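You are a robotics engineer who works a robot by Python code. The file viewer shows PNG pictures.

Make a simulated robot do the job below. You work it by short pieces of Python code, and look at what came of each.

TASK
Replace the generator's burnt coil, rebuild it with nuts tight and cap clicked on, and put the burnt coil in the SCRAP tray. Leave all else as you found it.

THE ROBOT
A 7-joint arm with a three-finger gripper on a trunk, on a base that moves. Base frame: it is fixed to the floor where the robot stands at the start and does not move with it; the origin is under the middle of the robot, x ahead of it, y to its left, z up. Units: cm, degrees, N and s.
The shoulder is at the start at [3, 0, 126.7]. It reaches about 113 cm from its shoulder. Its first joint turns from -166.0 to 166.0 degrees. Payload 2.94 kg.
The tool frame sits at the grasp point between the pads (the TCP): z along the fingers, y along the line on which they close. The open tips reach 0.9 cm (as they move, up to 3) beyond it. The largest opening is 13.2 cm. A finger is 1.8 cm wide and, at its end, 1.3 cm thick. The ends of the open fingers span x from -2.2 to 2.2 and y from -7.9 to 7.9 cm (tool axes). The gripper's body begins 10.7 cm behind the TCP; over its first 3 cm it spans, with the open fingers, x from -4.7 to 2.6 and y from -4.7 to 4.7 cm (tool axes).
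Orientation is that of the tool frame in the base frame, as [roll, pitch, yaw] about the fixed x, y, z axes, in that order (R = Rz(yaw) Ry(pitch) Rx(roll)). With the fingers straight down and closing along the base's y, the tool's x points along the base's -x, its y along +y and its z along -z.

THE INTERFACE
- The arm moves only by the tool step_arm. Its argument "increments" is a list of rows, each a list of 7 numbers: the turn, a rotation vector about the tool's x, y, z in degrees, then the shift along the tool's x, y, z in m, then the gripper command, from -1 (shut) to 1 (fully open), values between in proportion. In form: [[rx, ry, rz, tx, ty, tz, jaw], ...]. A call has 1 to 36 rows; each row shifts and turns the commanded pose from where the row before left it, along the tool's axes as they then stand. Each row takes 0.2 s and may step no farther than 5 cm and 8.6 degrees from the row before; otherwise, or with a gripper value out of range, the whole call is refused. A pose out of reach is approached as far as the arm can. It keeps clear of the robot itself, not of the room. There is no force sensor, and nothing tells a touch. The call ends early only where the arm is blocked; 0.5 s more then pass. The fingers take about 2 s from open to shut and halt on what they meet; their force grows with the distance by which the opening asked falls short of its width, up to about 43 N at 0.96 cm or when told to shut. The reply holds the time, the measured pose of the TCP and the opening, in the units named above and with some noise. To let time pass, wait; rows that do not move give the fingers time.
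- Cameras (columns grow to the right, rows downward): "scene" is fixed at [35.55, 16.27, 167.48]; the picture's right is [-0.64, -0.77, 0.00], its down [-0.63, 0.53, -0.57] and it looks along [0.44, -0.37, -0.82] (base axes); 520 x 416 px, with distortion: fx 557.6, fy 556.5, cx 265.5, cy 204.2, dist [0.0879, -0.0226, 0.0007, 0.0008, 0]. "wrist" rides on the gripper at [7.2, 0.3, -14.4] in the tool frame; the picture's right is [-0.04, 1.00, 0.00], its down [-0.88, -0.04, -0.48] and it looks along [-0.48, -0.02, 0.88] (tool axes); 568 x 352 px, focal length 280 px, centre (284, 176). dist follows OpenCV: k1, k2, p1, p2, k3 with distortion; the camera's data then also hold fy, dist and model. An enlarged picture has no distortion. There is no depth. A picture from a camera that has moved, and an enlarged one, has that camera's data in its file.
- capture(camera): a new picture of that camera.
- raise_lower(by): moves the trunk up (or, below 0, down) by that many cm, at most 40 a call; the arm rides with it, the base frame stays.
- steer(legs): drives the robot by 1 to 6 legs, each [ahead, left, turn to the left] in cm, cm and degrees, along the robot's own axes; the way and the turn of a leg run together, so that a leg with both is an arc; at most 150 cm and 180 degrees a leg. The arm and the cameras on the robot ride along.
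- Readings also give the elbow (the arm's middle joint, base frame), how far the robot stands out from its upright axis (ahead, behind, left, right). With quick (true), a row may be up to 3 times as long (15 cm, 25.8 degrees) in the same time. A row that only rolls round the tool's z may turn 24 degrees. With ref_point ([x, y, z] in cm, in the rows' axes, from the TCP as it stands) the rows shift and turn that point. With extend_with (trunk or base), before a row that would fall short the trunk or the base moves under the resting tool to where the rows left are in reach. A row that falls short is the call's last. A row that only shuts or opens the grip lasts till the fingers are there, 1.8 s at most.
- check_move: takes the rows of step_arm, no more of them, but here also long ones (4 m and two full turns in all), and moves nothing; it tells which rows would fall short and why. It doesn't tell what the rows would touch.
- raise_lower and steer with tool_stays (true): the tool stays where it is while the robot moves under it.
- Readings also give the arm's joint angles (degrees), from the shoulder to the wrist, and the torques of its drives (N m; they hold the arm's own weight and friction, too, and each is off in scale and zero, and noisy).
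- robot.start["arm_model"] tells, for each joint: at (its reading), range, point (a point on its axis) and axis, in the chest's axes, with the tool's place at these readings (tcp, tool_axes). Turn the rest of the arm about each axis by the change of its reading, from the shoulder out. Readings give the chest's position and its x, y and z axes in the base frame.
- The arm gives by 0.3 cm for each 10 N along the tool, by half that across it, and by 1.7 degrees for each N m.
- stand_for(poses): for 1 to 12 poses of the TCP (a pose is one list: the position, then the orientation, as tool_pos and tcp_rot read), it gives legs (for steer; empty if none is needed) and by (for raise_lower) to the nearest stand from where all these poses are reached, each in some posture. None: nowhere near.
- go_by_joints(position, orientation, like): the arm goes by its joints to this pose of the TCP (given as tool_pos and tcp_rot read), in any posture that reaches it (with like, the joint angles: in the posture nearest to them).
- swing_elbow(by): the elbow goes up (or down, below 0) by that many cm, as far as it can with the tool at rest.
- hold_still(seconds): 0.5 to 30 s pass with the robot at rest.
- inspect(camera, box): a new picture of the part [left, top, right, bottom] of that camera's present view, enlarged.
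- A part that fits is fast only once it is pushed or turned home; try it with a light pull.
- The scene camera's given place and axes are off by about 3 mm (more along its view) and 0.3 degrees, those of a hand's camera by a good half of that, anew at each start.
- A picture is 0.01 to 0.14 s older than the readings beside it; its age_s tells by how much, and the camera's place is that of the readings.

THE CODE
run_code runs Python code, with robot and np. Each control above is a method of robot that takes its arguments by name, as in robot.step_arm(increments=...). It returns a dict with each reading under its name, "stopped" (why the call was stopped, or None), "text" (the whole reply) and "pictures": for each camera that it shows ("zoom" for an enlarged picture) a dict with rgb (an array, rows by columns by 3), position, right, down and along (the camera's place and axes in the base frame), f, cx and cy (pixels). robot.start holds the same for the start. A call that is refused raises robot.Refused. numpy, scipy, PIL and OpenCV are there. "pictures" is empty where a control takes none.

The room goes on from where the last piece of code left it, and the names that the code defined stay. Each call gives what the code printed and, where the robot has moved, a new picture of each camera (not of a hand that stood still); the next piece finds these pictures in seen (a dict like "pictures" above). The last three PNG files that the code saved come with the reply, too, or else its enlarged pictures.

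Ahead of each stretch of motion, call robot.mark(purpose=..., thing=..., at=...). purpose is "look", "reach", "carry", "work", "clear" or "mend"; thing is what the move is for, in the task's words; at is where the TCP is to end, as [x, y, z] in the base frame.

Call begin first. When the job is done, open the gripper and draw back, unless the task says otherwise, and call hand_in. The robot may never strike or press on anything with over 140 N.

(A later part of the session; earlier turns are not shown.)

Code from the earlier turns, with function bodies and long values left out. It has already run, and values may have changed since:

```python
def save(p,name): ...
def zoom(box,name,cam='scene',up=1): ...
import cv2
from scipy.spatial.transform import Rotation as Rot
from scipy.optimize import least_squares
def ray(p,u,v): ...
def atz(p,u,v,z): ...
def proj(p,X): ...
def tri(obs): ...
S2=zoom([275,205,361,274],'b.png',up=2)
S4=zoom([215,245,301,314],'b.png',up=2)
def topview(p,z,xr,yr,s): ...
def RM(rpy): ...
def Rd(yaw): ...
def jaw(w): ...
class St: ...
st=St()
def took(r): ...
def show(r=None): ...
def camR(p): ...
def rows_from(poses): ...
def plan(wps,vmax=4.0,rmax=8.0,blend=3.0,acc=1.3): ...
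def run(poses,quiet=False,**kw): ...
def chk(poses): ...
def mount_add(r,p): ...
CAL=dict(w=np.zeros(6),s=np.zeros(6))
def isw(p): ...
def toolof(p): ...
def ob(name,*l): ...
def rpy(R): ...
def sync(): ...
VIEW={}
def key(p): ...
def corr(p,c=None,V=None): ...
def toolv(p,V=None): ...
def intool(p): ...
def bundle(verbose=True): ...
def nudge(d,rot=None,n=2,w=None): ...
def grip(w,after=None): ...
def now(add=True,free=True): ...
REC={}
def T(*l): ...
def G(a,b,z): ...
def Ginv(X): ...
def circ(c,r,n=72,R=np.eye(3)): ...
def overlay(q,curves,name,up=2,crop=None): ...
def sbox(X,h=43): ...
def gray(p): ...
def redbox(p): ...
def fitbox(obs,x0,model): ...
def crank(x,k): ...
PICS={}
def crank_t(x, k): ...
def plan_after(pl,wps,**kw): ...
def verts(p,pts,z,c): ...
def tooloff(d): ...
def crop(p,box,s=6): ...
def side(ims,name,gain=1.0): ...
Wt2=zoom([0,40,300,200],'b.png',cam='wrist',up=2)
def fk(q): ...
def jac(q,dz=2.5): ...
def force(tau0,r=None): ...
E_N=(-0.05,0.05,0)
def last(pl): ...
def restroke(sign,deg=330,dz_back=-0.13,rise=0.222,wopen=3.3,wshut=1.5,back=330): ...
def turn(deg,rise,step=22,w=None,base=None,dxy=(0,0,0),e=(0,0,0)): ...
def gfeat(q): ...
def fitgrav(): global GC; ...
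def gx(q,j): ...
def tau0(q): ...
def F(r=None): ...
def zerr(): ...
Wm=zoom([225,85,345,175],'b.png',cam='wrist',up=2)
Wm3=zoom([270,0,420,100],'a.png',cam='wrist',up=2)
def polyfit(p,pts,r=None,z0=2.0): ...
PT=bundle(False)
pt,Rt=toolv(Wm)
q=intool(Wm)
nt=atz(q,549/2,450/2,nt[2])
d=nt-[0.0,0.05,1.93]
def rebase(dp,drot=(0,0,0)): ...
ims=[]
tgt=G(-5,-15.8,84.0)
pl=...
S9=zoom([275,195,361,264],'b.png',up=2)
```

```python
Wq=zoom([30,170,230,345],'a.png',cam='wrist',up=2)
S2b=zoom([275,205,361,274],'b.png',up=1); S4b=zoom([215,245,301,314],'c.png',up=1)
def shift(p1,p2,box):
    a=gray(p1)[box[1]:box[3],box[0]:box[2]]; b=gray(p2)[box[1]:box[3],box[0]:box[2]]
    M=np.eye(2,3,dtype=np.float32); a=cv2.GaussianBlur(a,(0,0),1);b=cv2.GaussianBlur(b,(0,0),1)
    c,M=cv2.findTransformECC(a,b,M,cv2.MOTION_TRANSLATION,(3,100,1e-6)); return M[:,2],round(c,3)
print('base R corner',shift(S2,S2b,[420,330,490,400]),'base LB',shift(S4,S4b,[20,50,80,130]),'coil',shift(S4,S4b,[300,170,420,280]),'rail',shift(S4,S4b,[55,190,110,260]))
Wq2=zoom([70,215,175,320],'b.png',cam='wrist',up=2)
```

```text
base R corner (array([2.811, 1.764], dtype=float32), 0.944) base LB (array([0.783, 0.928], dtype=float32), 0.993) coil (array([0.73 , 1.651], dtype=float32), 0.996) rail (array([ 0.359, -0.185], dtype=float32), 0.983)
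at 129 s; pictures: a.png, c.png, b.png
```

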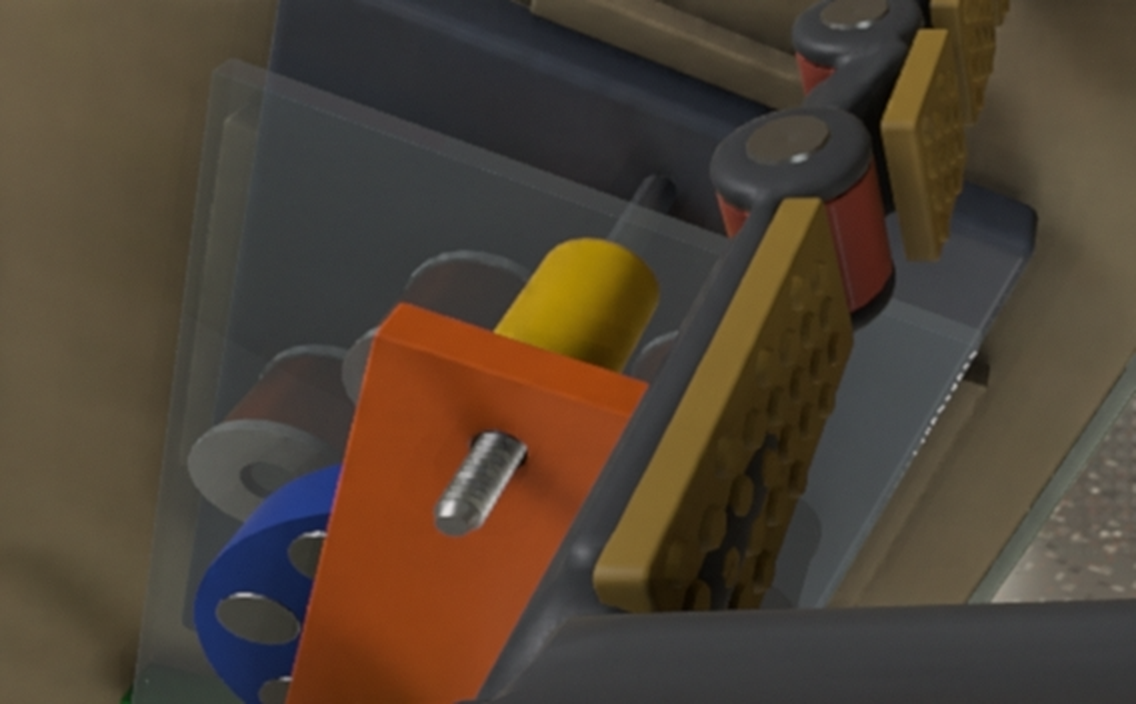

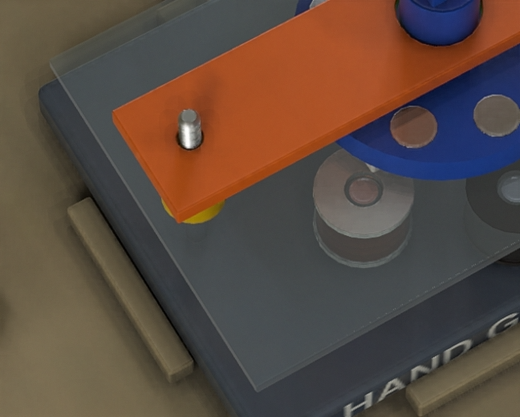

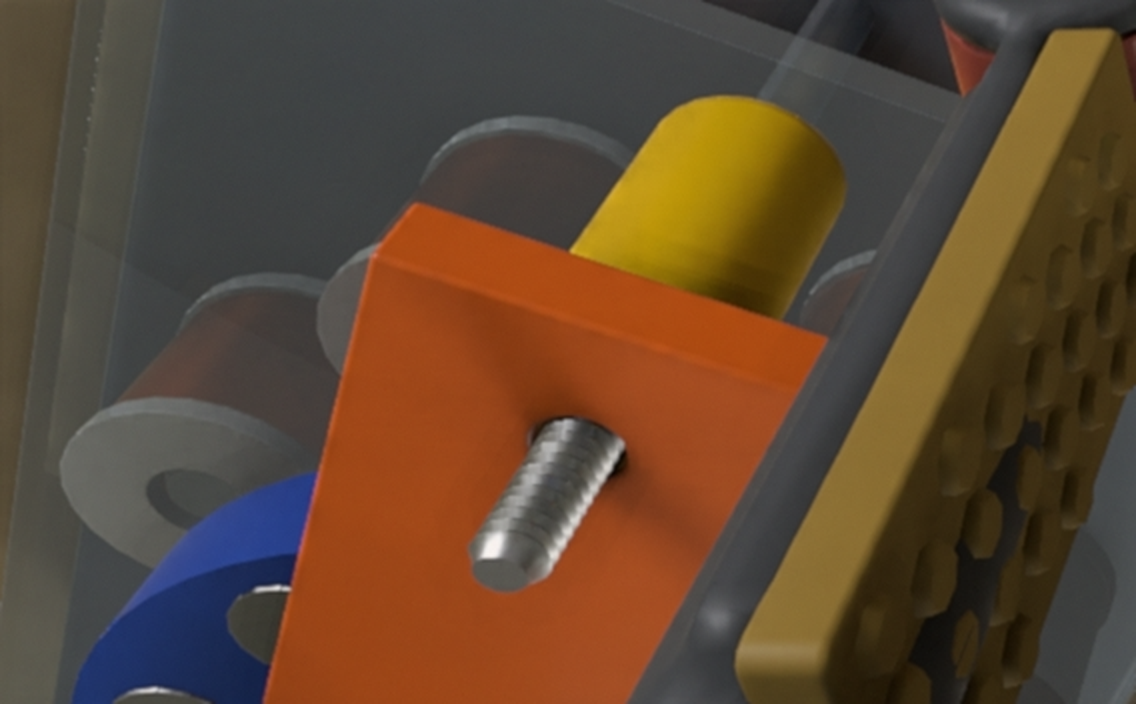

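```python
print('postR top',T((S9,634,328),(Wq2,500,574)),'brRB',T((S9,636,243),(Wq2,374,256)),T((S9,636,243),(Wq,379,334)))
rebase(np.array([0,0,0.1]))
C0=(PT['nutL']+PT['nutR'])/2+[-0.04,0,0]; d=PT['nutL']-PT['nutR']; print(C0,np.degrees(np.arctan2(d[1],d[0]))-90)
YAW=-9.3; A_=np.array([np.cos(np.radians(YAW)),np.sin(np.radians(YAW)),0]); B_=np.array([-A_[1],A_[0],0]); YB=180+YAW
tgt=G(0,0,90.7)
robot.mark(purpose='reach',thing='bridge',at=list(tgt))
pl=plan([dict(p=st.cp+[0,0,3.5],b=1),dict(p=G(-4,-14,96),R=Rd(280),w=5.0,b=5),dict(p=G(0,0,97),R=Rd(YB+90),b=3),dict(p=tgt+[0,0,1.5],v=2.5),dict(p=tgt,v=0.8)],rmax=8.5); chk(pl)
print(np.array([[*Ginv(p[0]),rpy(p[1])[2]] for p in pl]))
run(pl); now()
Wb1=zoom([215,0,345,80],'a.png',cam='wrist',up=2)
Wb2=zoom([235,190,335,270],'b.png',cam='wrist',up=2)
Sb1=zoom([245,215,331,284],'c.png',up=2)
```

```text
postR top (array([ 68.314, -24.454,  89.076]), [0.025, 0.025]) brRB (array([ 69.832, -26.084,  87.908]), [0.024, 0.024]) (array([ 69.823, -26.086,  87.896]), [0.011, 0.011])
[ 69.512 -16.715  89.31 ] -9.15320157470228
13 every row is in reach
[[ -4.959 -15.869  84.939 -70.   ]
 [ -4.956 -15.864  86.899 -70.   ]
 [ -4.694 -15.353  89.919 -72.761]
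 [ -4.234 -14.368  93.458 -77.198]
 [ -3.385 -11.798  95.875 -82.733]
 [ -2.366  -8.283  96.408 -87.882]
 [ -1.348  -4.719  96.663 -92.794]
 [ -0.433  -1.515  96.806 -97.324]
 [ -0.011  -0.038  95.177 -99.3  ]
 [  0.      0.     93.092 -99.3  ]
 [  0.      0.     92.023 -99.3  ]
 [  0.      0.     91.28  -99.3  ]
 [  0.      0.     90.7   -99.3  ]]
t 132.4 pos [ 69.23 -16.65  90.79] rot [-179.9   -0.1  -99.5] w 5.0 stop None
   q [ -4.1  20.2  38.7 102.1  -0.1  18.6 -76.5] tau [  1.51 -22.43 -17.63  -6.83   0.1    0.67   0.22] chest [ 20.13 -19.9  126.55]
   meas-cmd [-0.282  0.065  0.09 ] [-0.115 -0.082 -0.2  ]
   tool [ 69.434 -16.736  90.816] err [-0.078 -0.021  0.116] rot err [-0.14  -0.139 -0.101]
at 132 s; pictures: scene, wrist, a.png, b.png, c.png
```

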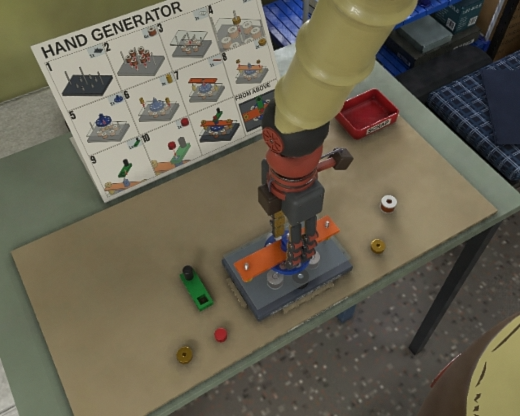

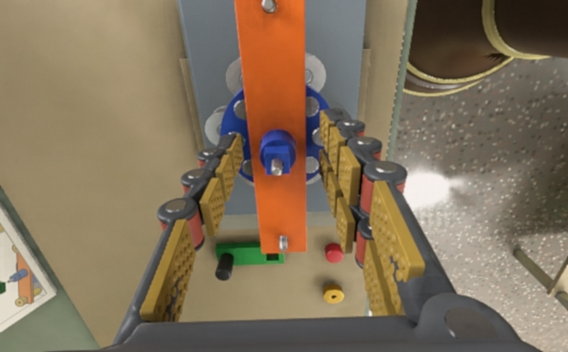

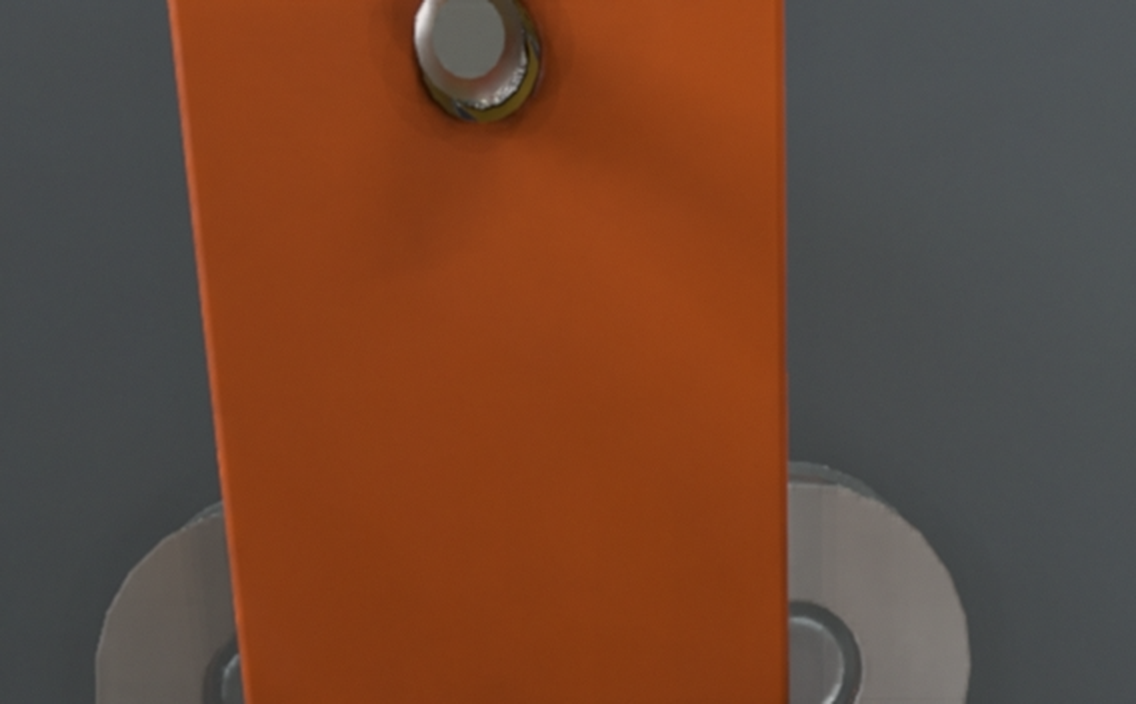

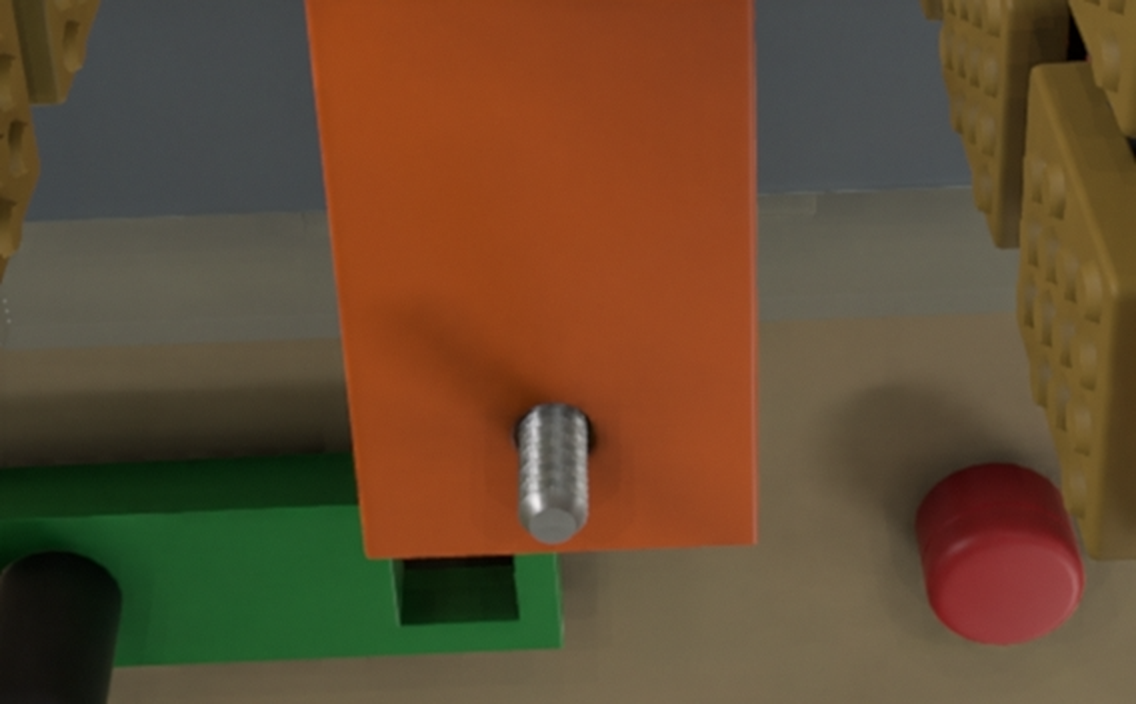

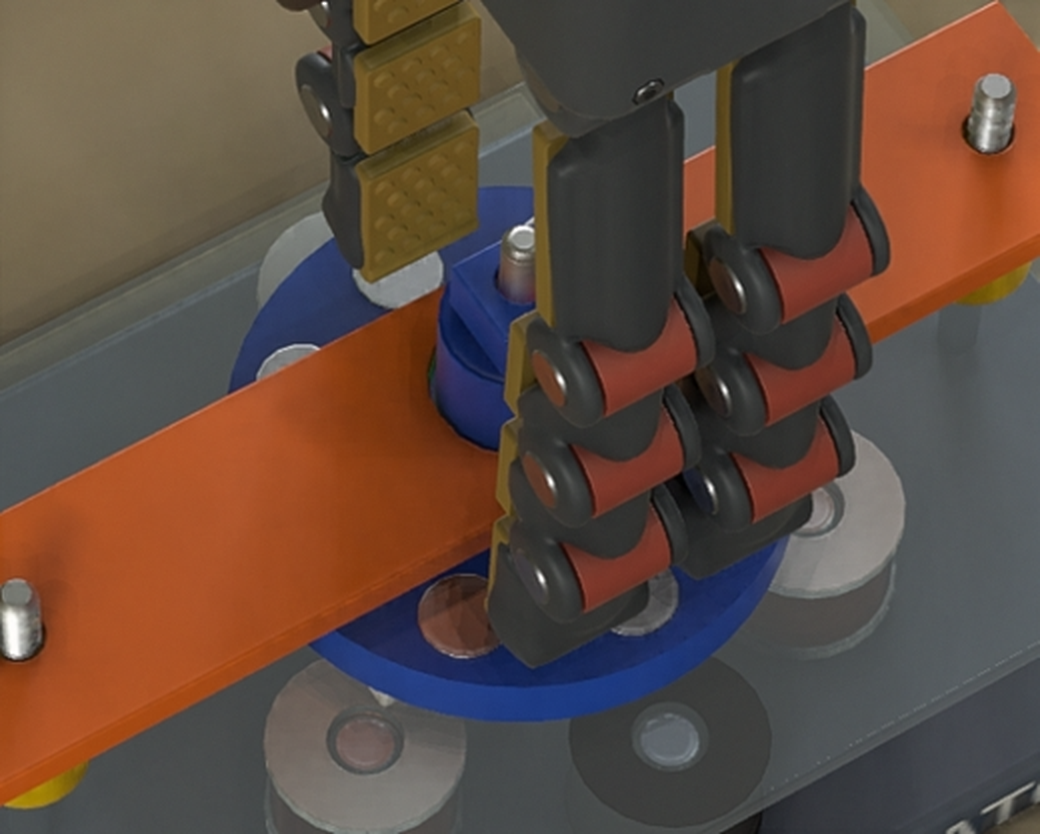

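```python
Wb3=zoom([215,110,345,190],'a.png',cam='wrist',up=2)
RG=np.array([A_,B_,[0,0,1]]).T
for n in ['nutL','nutR','brLF','brLB','brRF','brRB','brLFlow','shaft','pegF','pegFL','plLF','plRF','mag']: print(n,Ginv(PT[n]))
def locate(obs,sig=0.012,tilt=0.15,yawsig=1.0,zsig=0.2,verbose=True):
    """obs: (picture, u, v, point in generator coordinates) -> tool pose in generator coordinates (z as in base)"""
    pt,Rt=toolof(obs[0][0]); p0=Ginv(pt); R0=RG.T@Rt
    def pose(x): return p0+x[:3],Rot.from_rotvec(x[3:],degrees=True).as_matrix()@R0
    def res(x):
        p,R=pose(x); r=[x[:2]/.4,[x[2]/zsig],x[3:5]/tilt,[x[5]/yawsig]]
        for pic,u,v,X in obs:
            q=intool(pic); Y=R.T@(np.array(X,float)-p); r.append((proj(q,Y)-[u/2,v/2])*np.linalg.norm(Y-q['position'])/q['f']/sig)
        return np.concatenate(r)
    s=least_squares(res,np.zeros(6)); p,R=pose(s.x)
    if verbose: print('tool in generator',p,rpy(R),'corr',s.x,'res',s.fun[6:]*sig)
    return p,R
PB=7.81; ZP=89.1
p,R=locate([(Wb1,468,37,(0,-PB,ZP)),(Wb2,553,524,(0,PB,ZP)),(Wb2,366,558,(1.75,9.2,87.95)),(Wb2,757,544,(-1.75,9.2,87.95))])
q=intool(Wb1); print([atz(q,u/2,v/2,2.85) for u,v in [(168,0),(244,700),(786,0),(790,700)]]); q=intool(Wb2); print([atz(q,u/2,v/2,2.85) for u,v in [(366,558),(757,544)]])
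```

```text
nutL [ 0.019  7.816 89.307]
nutR [ 0.059 -7.803 89.314]
brLF [-1.721  9.184 88.008]
brLB [ 1.793  9.21  88.01 ]
brRF [-1.642 -9.189 87.969]
brRB [ 1.841 -9.174 88.003]
brLFlow [-1.735  9.179 87.411]
shaft [ 0.026  0.032 91.654]
pegF [-4.152 -0.008 84.285]
pegFL [-2.045  3.621 84.285]
plLF [-5.785  9.21  84.821]
plRF [-5.698 -9.114 84.841]
mag [-2.938 -0.018 86.635]
tool in generator [-0.188  0.092 90.653] [-179.817   -0.19   -90.163] corr [-0.114  0.125 -0.163 -0.074 -0.023 -0.062] res [-0.001 -0.006  0.009  0.012  0.037 -0.004 -0.045 -0.002]
[array([ 8.218, -2.004,  2.85 ]), array([ 4.262, -2.   ,  2.85 ]), array([8.067, 1.63 , 2.85 ]), array([4.106, 1.634, 2.85 ])]
[array([-9.29 , -1.963,  2.85 ]), array([-9.292,  1.653,  2.85 ])]
at 132 s; pictures: a.png
```

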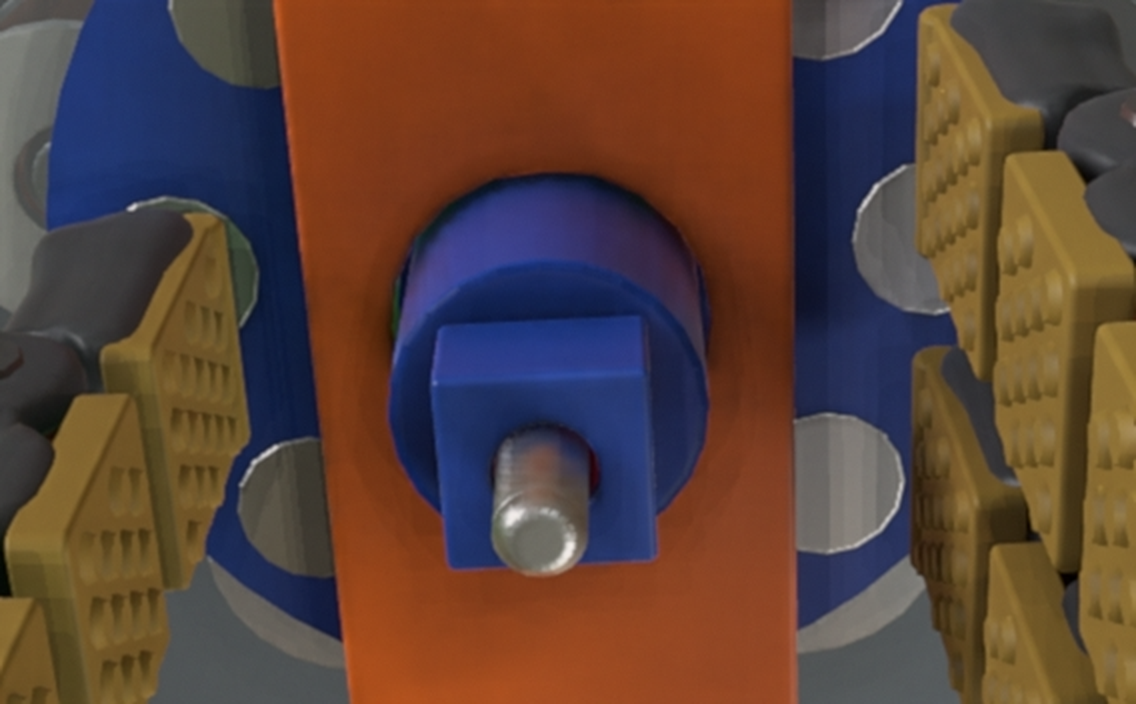

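```python
run(grip(2.4,nudge([0.4,-0.17,0.33],rot=[0,0,-0.1]))); now(free=False); print(F())
REC['bridge_on']=(st.cp.copy(),st.cR.copy())
BOX_A=[215,0,345,80]; BOX_B=[235,190,335,270]
PICS['br_on_a']=zoom(BOX_A,'a.png',cam='wrist',up=2); PICS['br_on_b']=zoom(BOX_B,'b.png',cam='wrist',up=2); PICS['br_on_c']=zoom([215,110,345,190],'c.png',cam='wrist',up=2)
```

```text
t 134.2 pos [ 69.21 -17.04  90.34] rot [180.   -0.1 -99.6] w 3.56 stop None
   q [ -3.5  20.6  38.9 101.8  -0.2  18.4 -76.8] tau [  1.01 -22.   -17.07  -5.89   0.12   0.86   0.08] chest [ 20.14 -19.91 126.55]
   meas-cmd [-0.405  0.097 -0.03 ] [-0.099  0.016 -0.4  ]
   tool [ 69.418 -17.276  90.426] err [-0.197 -0.139  0.056] rot err [-0.139 -0.103 -0.226]
[0.591 0.337 1.709]
at 134 s; pictures: scene, wrist, a.png, b.png, c.png
```

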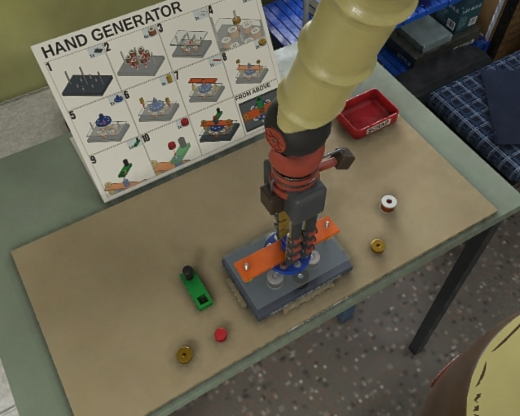

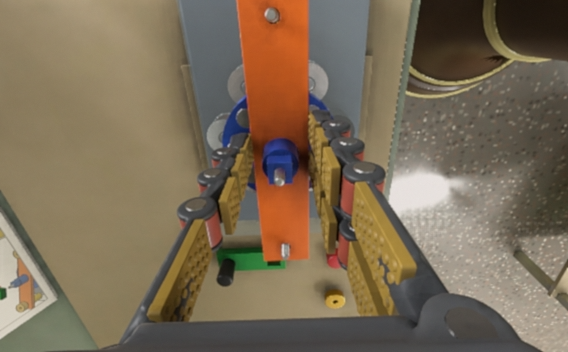

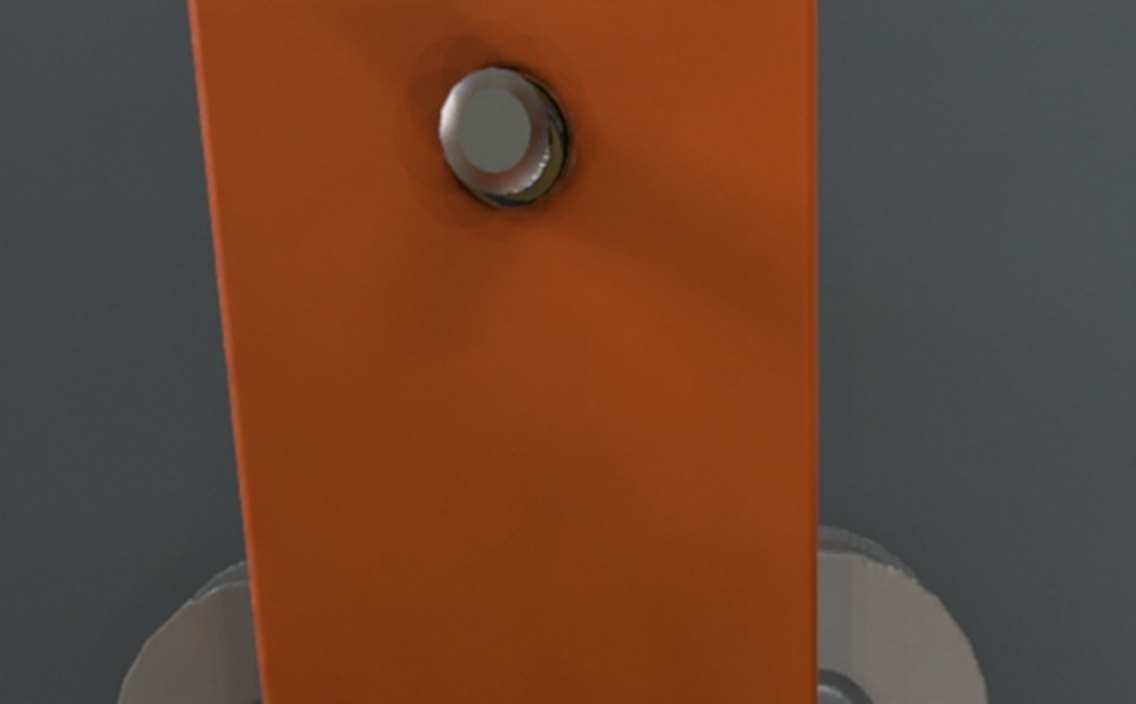

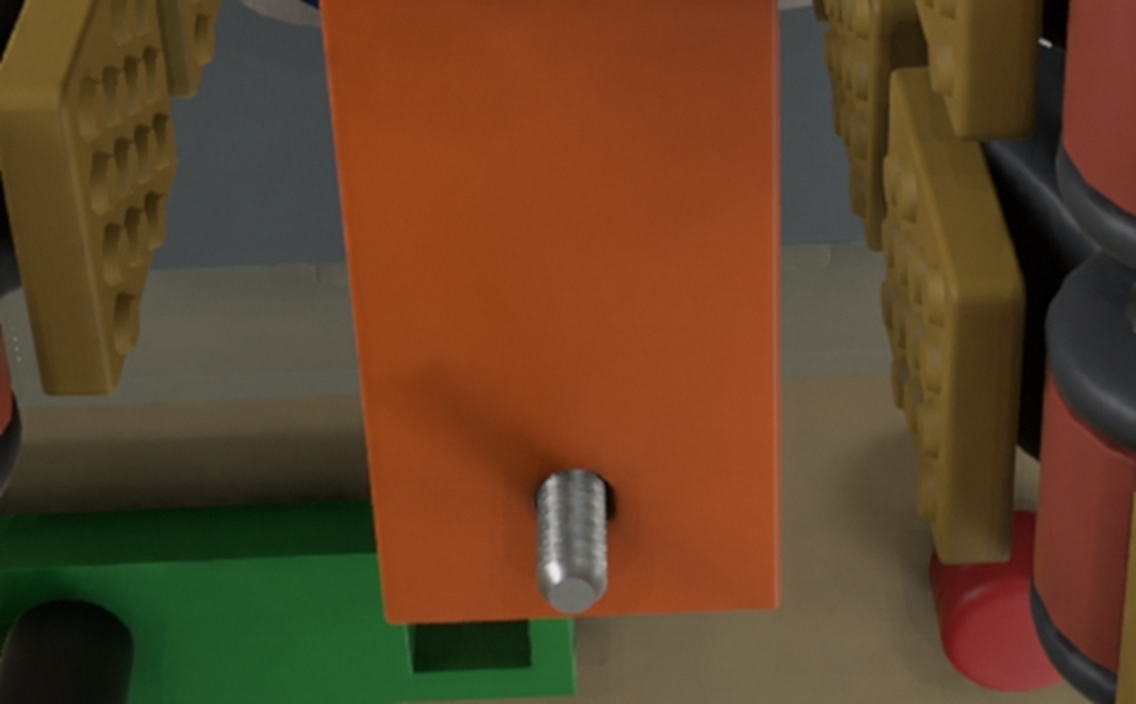

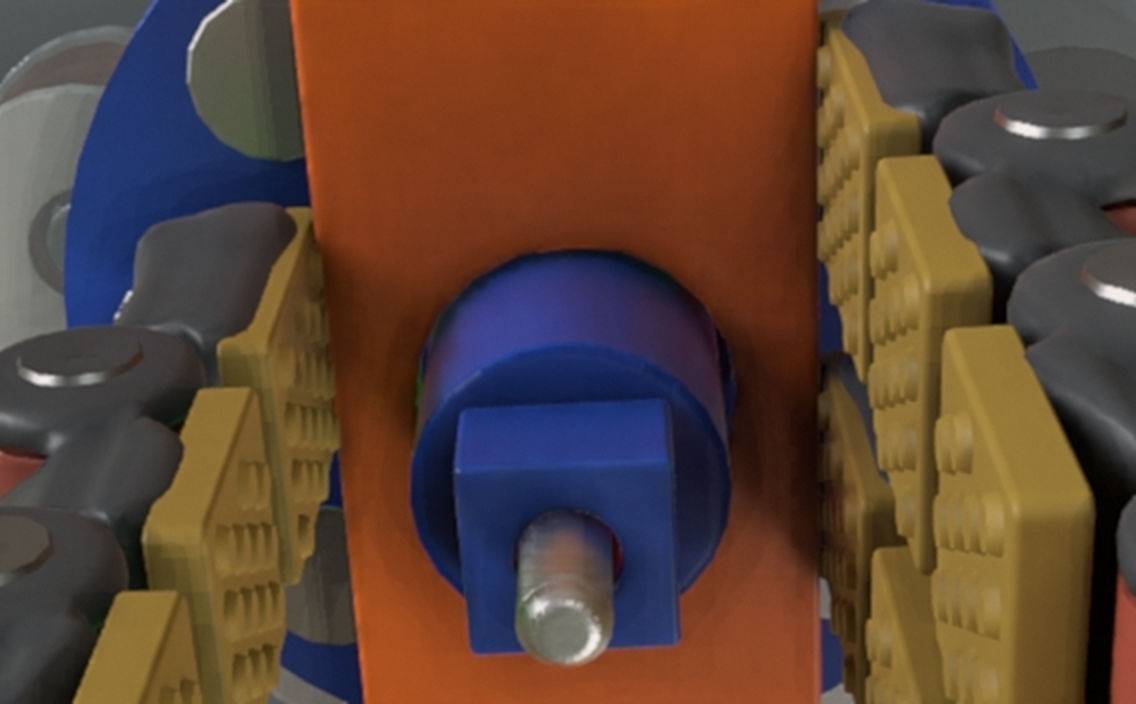

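```python
robot.mark(purpose='carry',thing='bridge',at=list(G(13.5,21.5,83.95)))
run(plan([dict(p=st.cp+[0,0,2.6],v=0.5)])); now(); print(F())
PICS['br_up_a']=zoom(BOX_A,'a.png',cam='wrist',up=2); PICS['br_up_b']=zoom(BOX_B,'b.png',cam='wrist',up=2); Sx=zoom([225,195,355,300],'c.png',up=2)
```

```text
t 135.8 pos [ 69.42 -17.26  93.07] rot [180.   -0.1 -99.5] w 3.56 stop None
   q [ -3.4  17.9  37.7 103.3  -0.2  21.  -77. ] tau [  2.28 -21.85 -18.42  -8.3    0.26   0.83   0.16] chest [ 20.11 -19.9  126.55]
   meas-cmd [-0.195 -0.123  0.1  ] [-0.099  0.016 -0.3  ]
   tool [ 69.31  -17.269  92.935] err [-0.306 -0.132 -0.035] rot err [-0.107  0.072 -0.271]
[ 0.287 -0.709 -0.966]
at 136 s; pictures: scene, wrist, a.png, b.png, c.png
```

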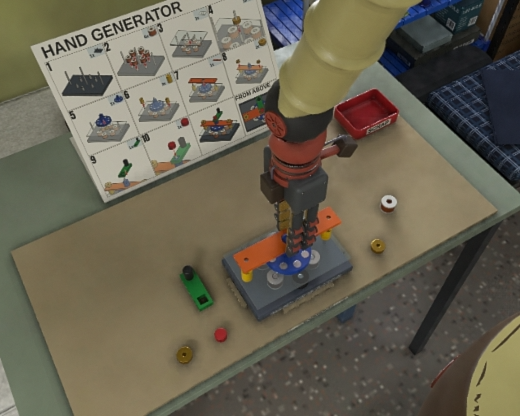

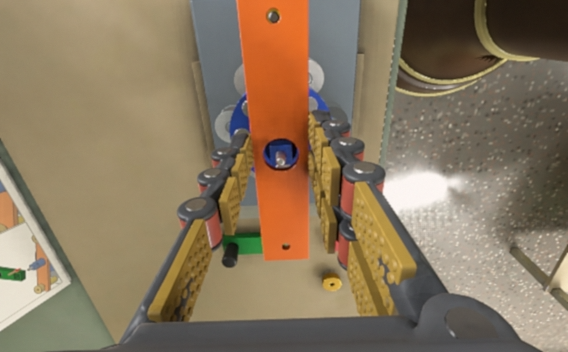

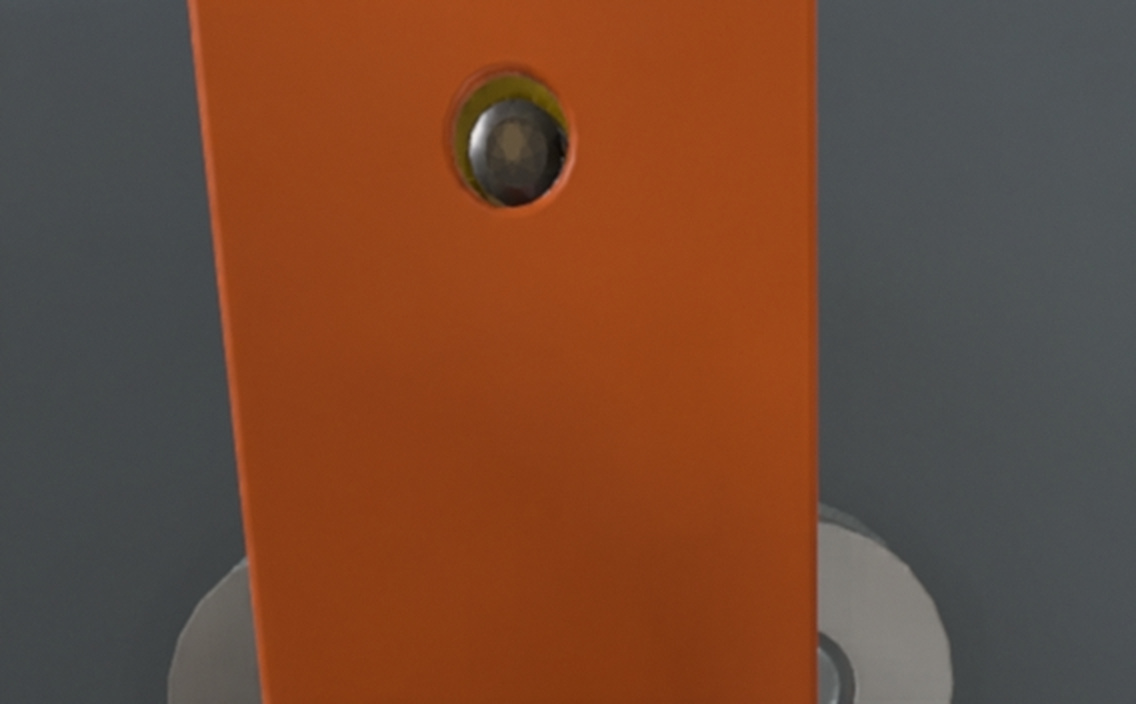

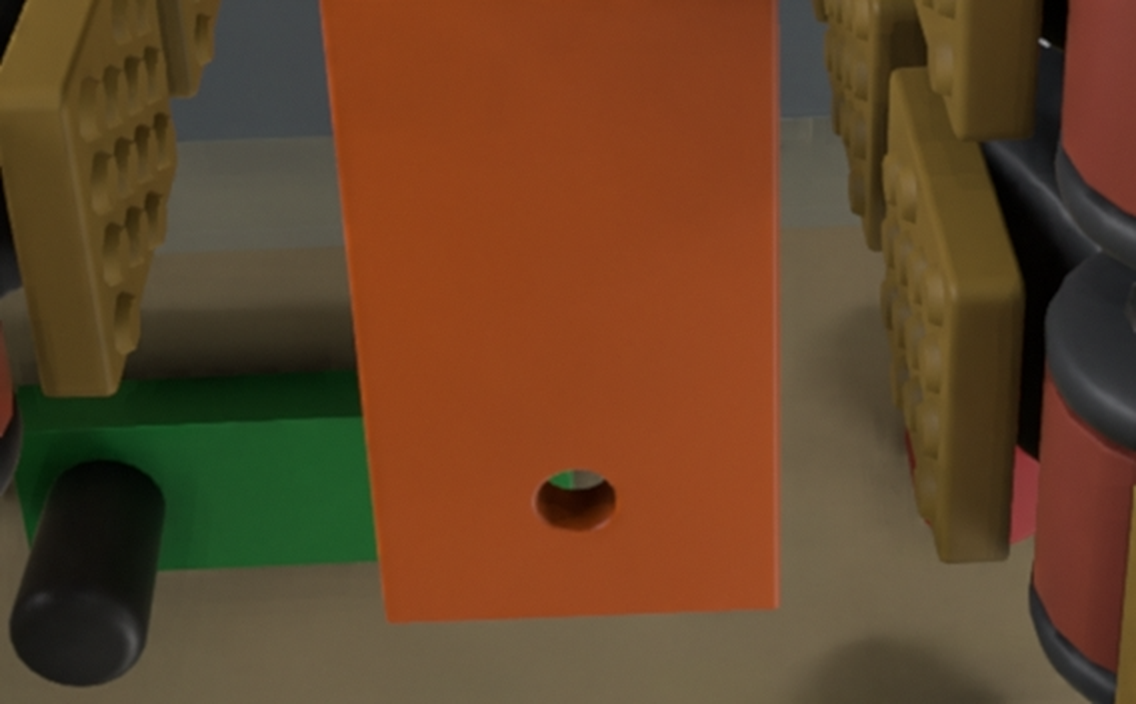

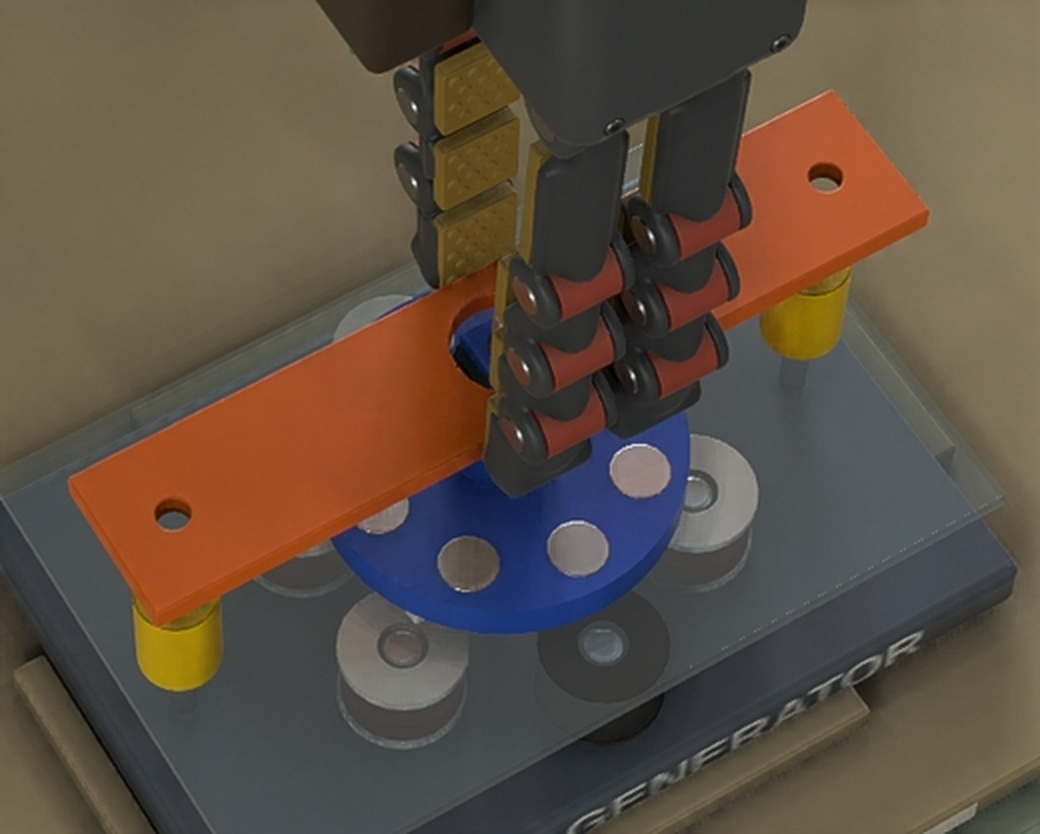

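```python
PICS['br_up_c']=robot.inspect(camera='wrist',box=[215,110,345,190])['pictures']['zoom']; PICS['br_up_full']=st.pic
REC['bridge_up']=(st.cp.copy(),st.cR.copy())
tgt=G(13.5,21.3,83.97)
pl=plan([dict(p=st.cp+[0,0,2.2],v=1.2,b=.3),dict(p=st.cp+[0,0,4.5],v=2.5,b=2),dict(p=G(13.5,21.3,95),R=Rd(YB+90),b=5),dict(p=tgt+[0,0,1.2],v=3),dict(p=tgt,v=0.5)]); chk(pl)
print(np.array([[*Ginv(p[0]),rpy(p[1])[2]] for p in pl]))
run(pl); now(free=False); print(F())
REC['bridge_off']=(st.cp.copy(),st.cR.copy())
PICS['br_dn']=zoom([130,0,440,290],'a.png',cam='wrist',up=2); Sx=zoom(sbox(tgt-[0,0,3],70),'b.png',up=2); S10=zoom([225,195,355,300],'c.png',up=2)
```

```text
16 every row is in reach
[[  0.17   -0.4    93.852 -99.2  ]
 [  0.17   -0.4    95.046 -99.2  ]
 [  0.197  -0.356  96.752 -99.2  ]
 [  1.559   1.862  97.213 -99.21 ]
 [  3.591   5.168  96.836 -99.226]
 [  5.664   8.543  96.452 -99.241]
 [  7.737  11.918  96.068 -99.257]
 [  9.81   15.292  95.684 -99.272]
 [ 11.861  18.632  95.107 -99.288]
 [ 13.157  20.742  93.087 -99.3  ]
 [ 13.5    21.299  90.205 -99.3  ]
 [ 13.5    21.3    87.346 -99.3  ]
 [ 13.5    21.3    85.571 -99.3  ]
 [ 13.5    21.3    84.918 -99.3  ]
 [ 13.5    21.3    84.42  -99.3  ]
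 [ 13.5    21.3    83.97  -99.3  ]]
t 139.5 pos [86.19  2.09 84.06] rot [180.   -0.1 -99.5] w 3.56 stop None
   q [-19.1  48.6  27.3  68.9  -0.1  34.9 -61.3] tau [  1.38 -34.44 -21.53 -10.1    0.12   0.74   0.21] chest [ 20.28 -19.68 126.63]
   meas-cmd [-0.087 -0.034  0.09 ] [-0.099  0.016 -0.2  ]
   tool [86.205  1.936 84.141] err [-0.072 -0.187  0.171] rot err [-0.246 -0.036 -0.158]
[ 0.049  0.257 -0.119]
at 140 s; pictures: scene, wrist, a.png, b.png, c.png
```

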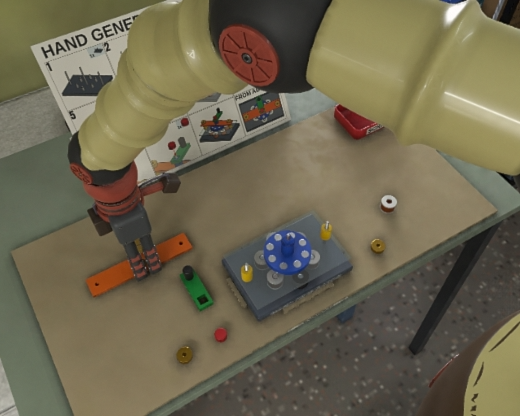

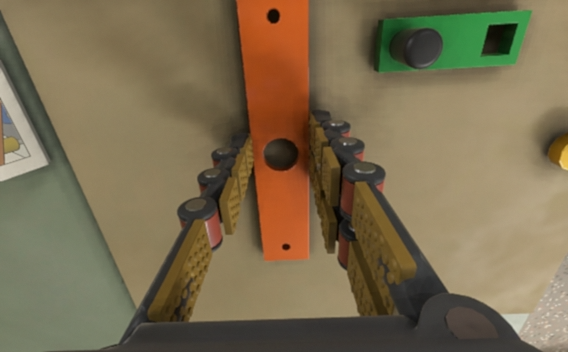

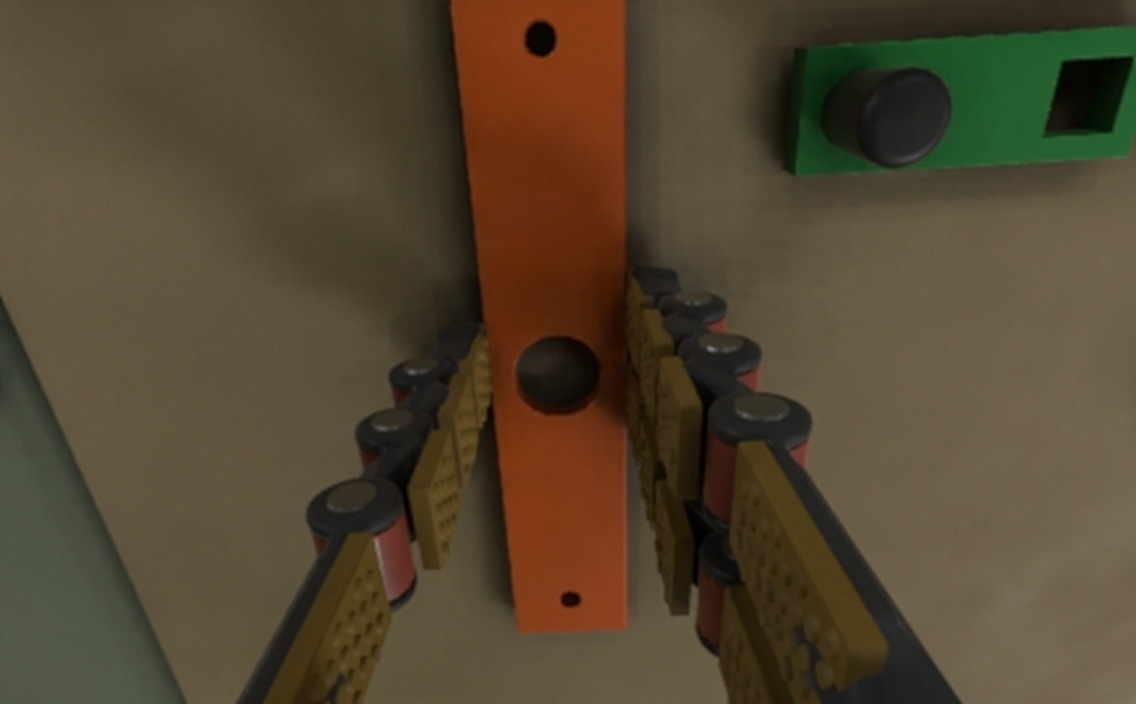

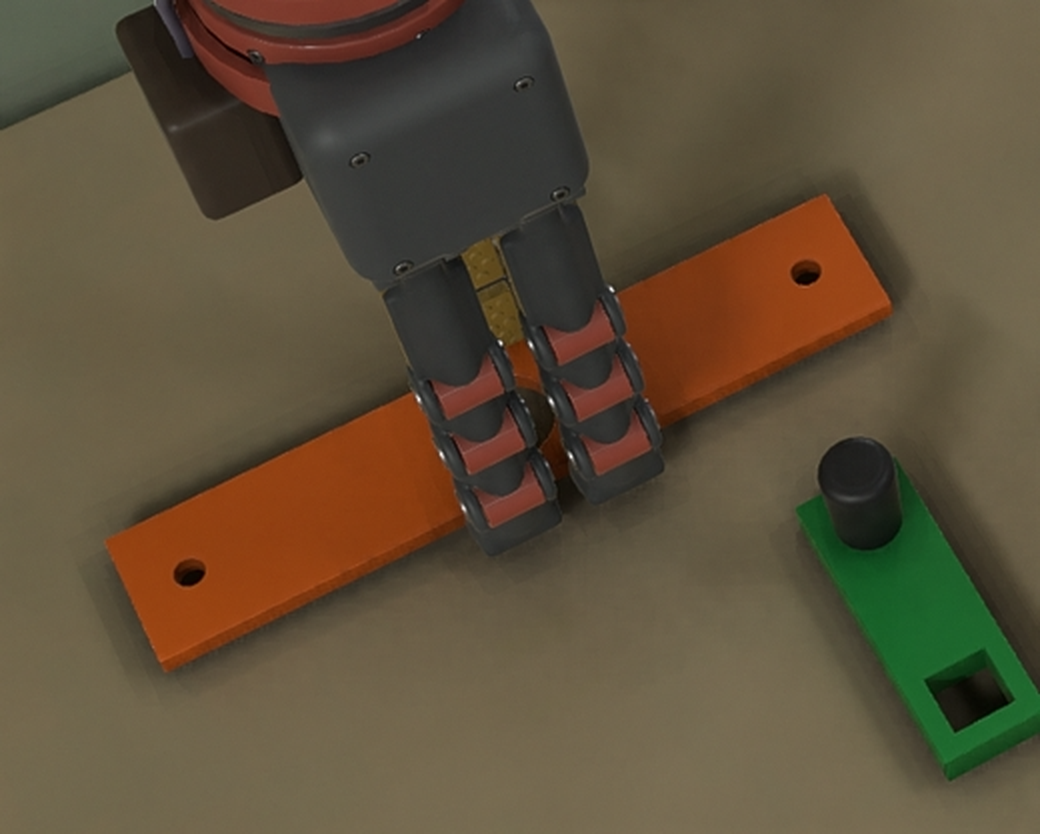

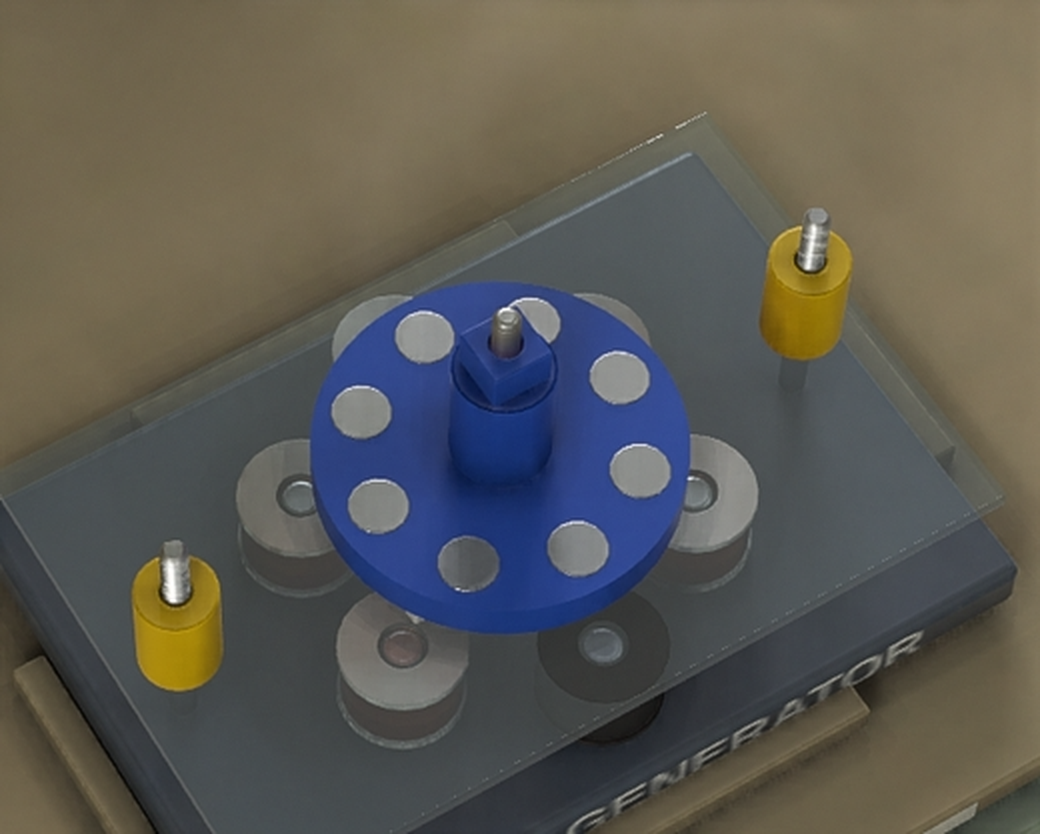

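```python
robot.mark(purpose='clear',thing='bridge',at=list(st.cp+[0,0,4]))
run(grip(4.6,nudge([0,0,0.08],n=1)),quiet=True); now()
REC['bridge_off']=(st.cp.copy(),st.cR.copy())
PICS['br_rel']=robot.inspect(camera='wrist',box=[130,0,440,290])['pictures']['zoom']
rebase(np.array([-0.17,-0.03,0.03]),(-0.1,0,-0.2))
tgt=G(0,PB,88.7)
robot.mark(purpose='reach',thing='left spacer',at=list(tgt))
pl=plan([dict(p=st.cp+[0,0,3.0],b=1),dict(p=G(11,19,94),w=3.4,b=5),dict(p=G(0,PB,95),R=Rd(YB+90),b=3),dict(p=tgt+[0,0,1.8],v=2.5),dict(p=tgt,v=1.0)]); chk(pl)
print(np.array([[*Ginv(p[0]),rpy(p[1])[2]] for p in pl]))
run(pl); now()
BOX=[225,100,345,190]
Ws=zoom([225,110,345,200],'a.png',cam='wrist',up=2); Ws2=zoom([180,0,380,130],'b.png',cam='wrist',up=2); Sx=zoom(sbox(tgt-[0,0,2]),'c.png',up=2)
```

```text
tool [86.251  1.977 83.971] err [-0.026 -0.146  0.081] rot err [-0.233  0.019 -0.237]
12 every row is in reach
[[ 13.337  21.243  84.857 -99.5  ]
 [ 13.234  21.144  87.06  -99.5  ]
 [ 12.237  20.187  90.252 -99.5  ]
 [ 10.489  18.465  93.291 -99.497]
 [  7.827  15.772  94.288 -99.442]
 [  5.052  12.949  94.541 -99.392]
 [  2.302  10.152  94.791 -99.342]
 [  0.303   8.118  94.264 -99.3  ]
 [  0.      7.81   91.92  -99.3  ]
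 [  0.      7.81   90.405 -99.3  ]
 [  0.      7.81   89.414 -99.3  ]
 [  0.      7.81   88.7   -99.3  ]]
t 143.2 pos [70.9  -8.92 88.62] rot [180.   -0.1 -99.5] w 3.38 stop None
   q [-12.9  24.4  39.1  96.6  -0.2  19.7 -67.6] tau [  1.17 -25.08 -18.27  -6.69   0.08   0.72   0.31] chest [ 20.12 -19.77 126.63]
   meas-cmd [ 0.126  0.088 -0.08 ] [-0.099  0.016 -0.2  ]
   tool [70.933 -9.029 88.711] err [ 0.159 -0.021  0.011] rot err [-0.154  0.009 -0.071]
at 143 s; pictures: scene, wrist, a.png, b.png, c.png
```

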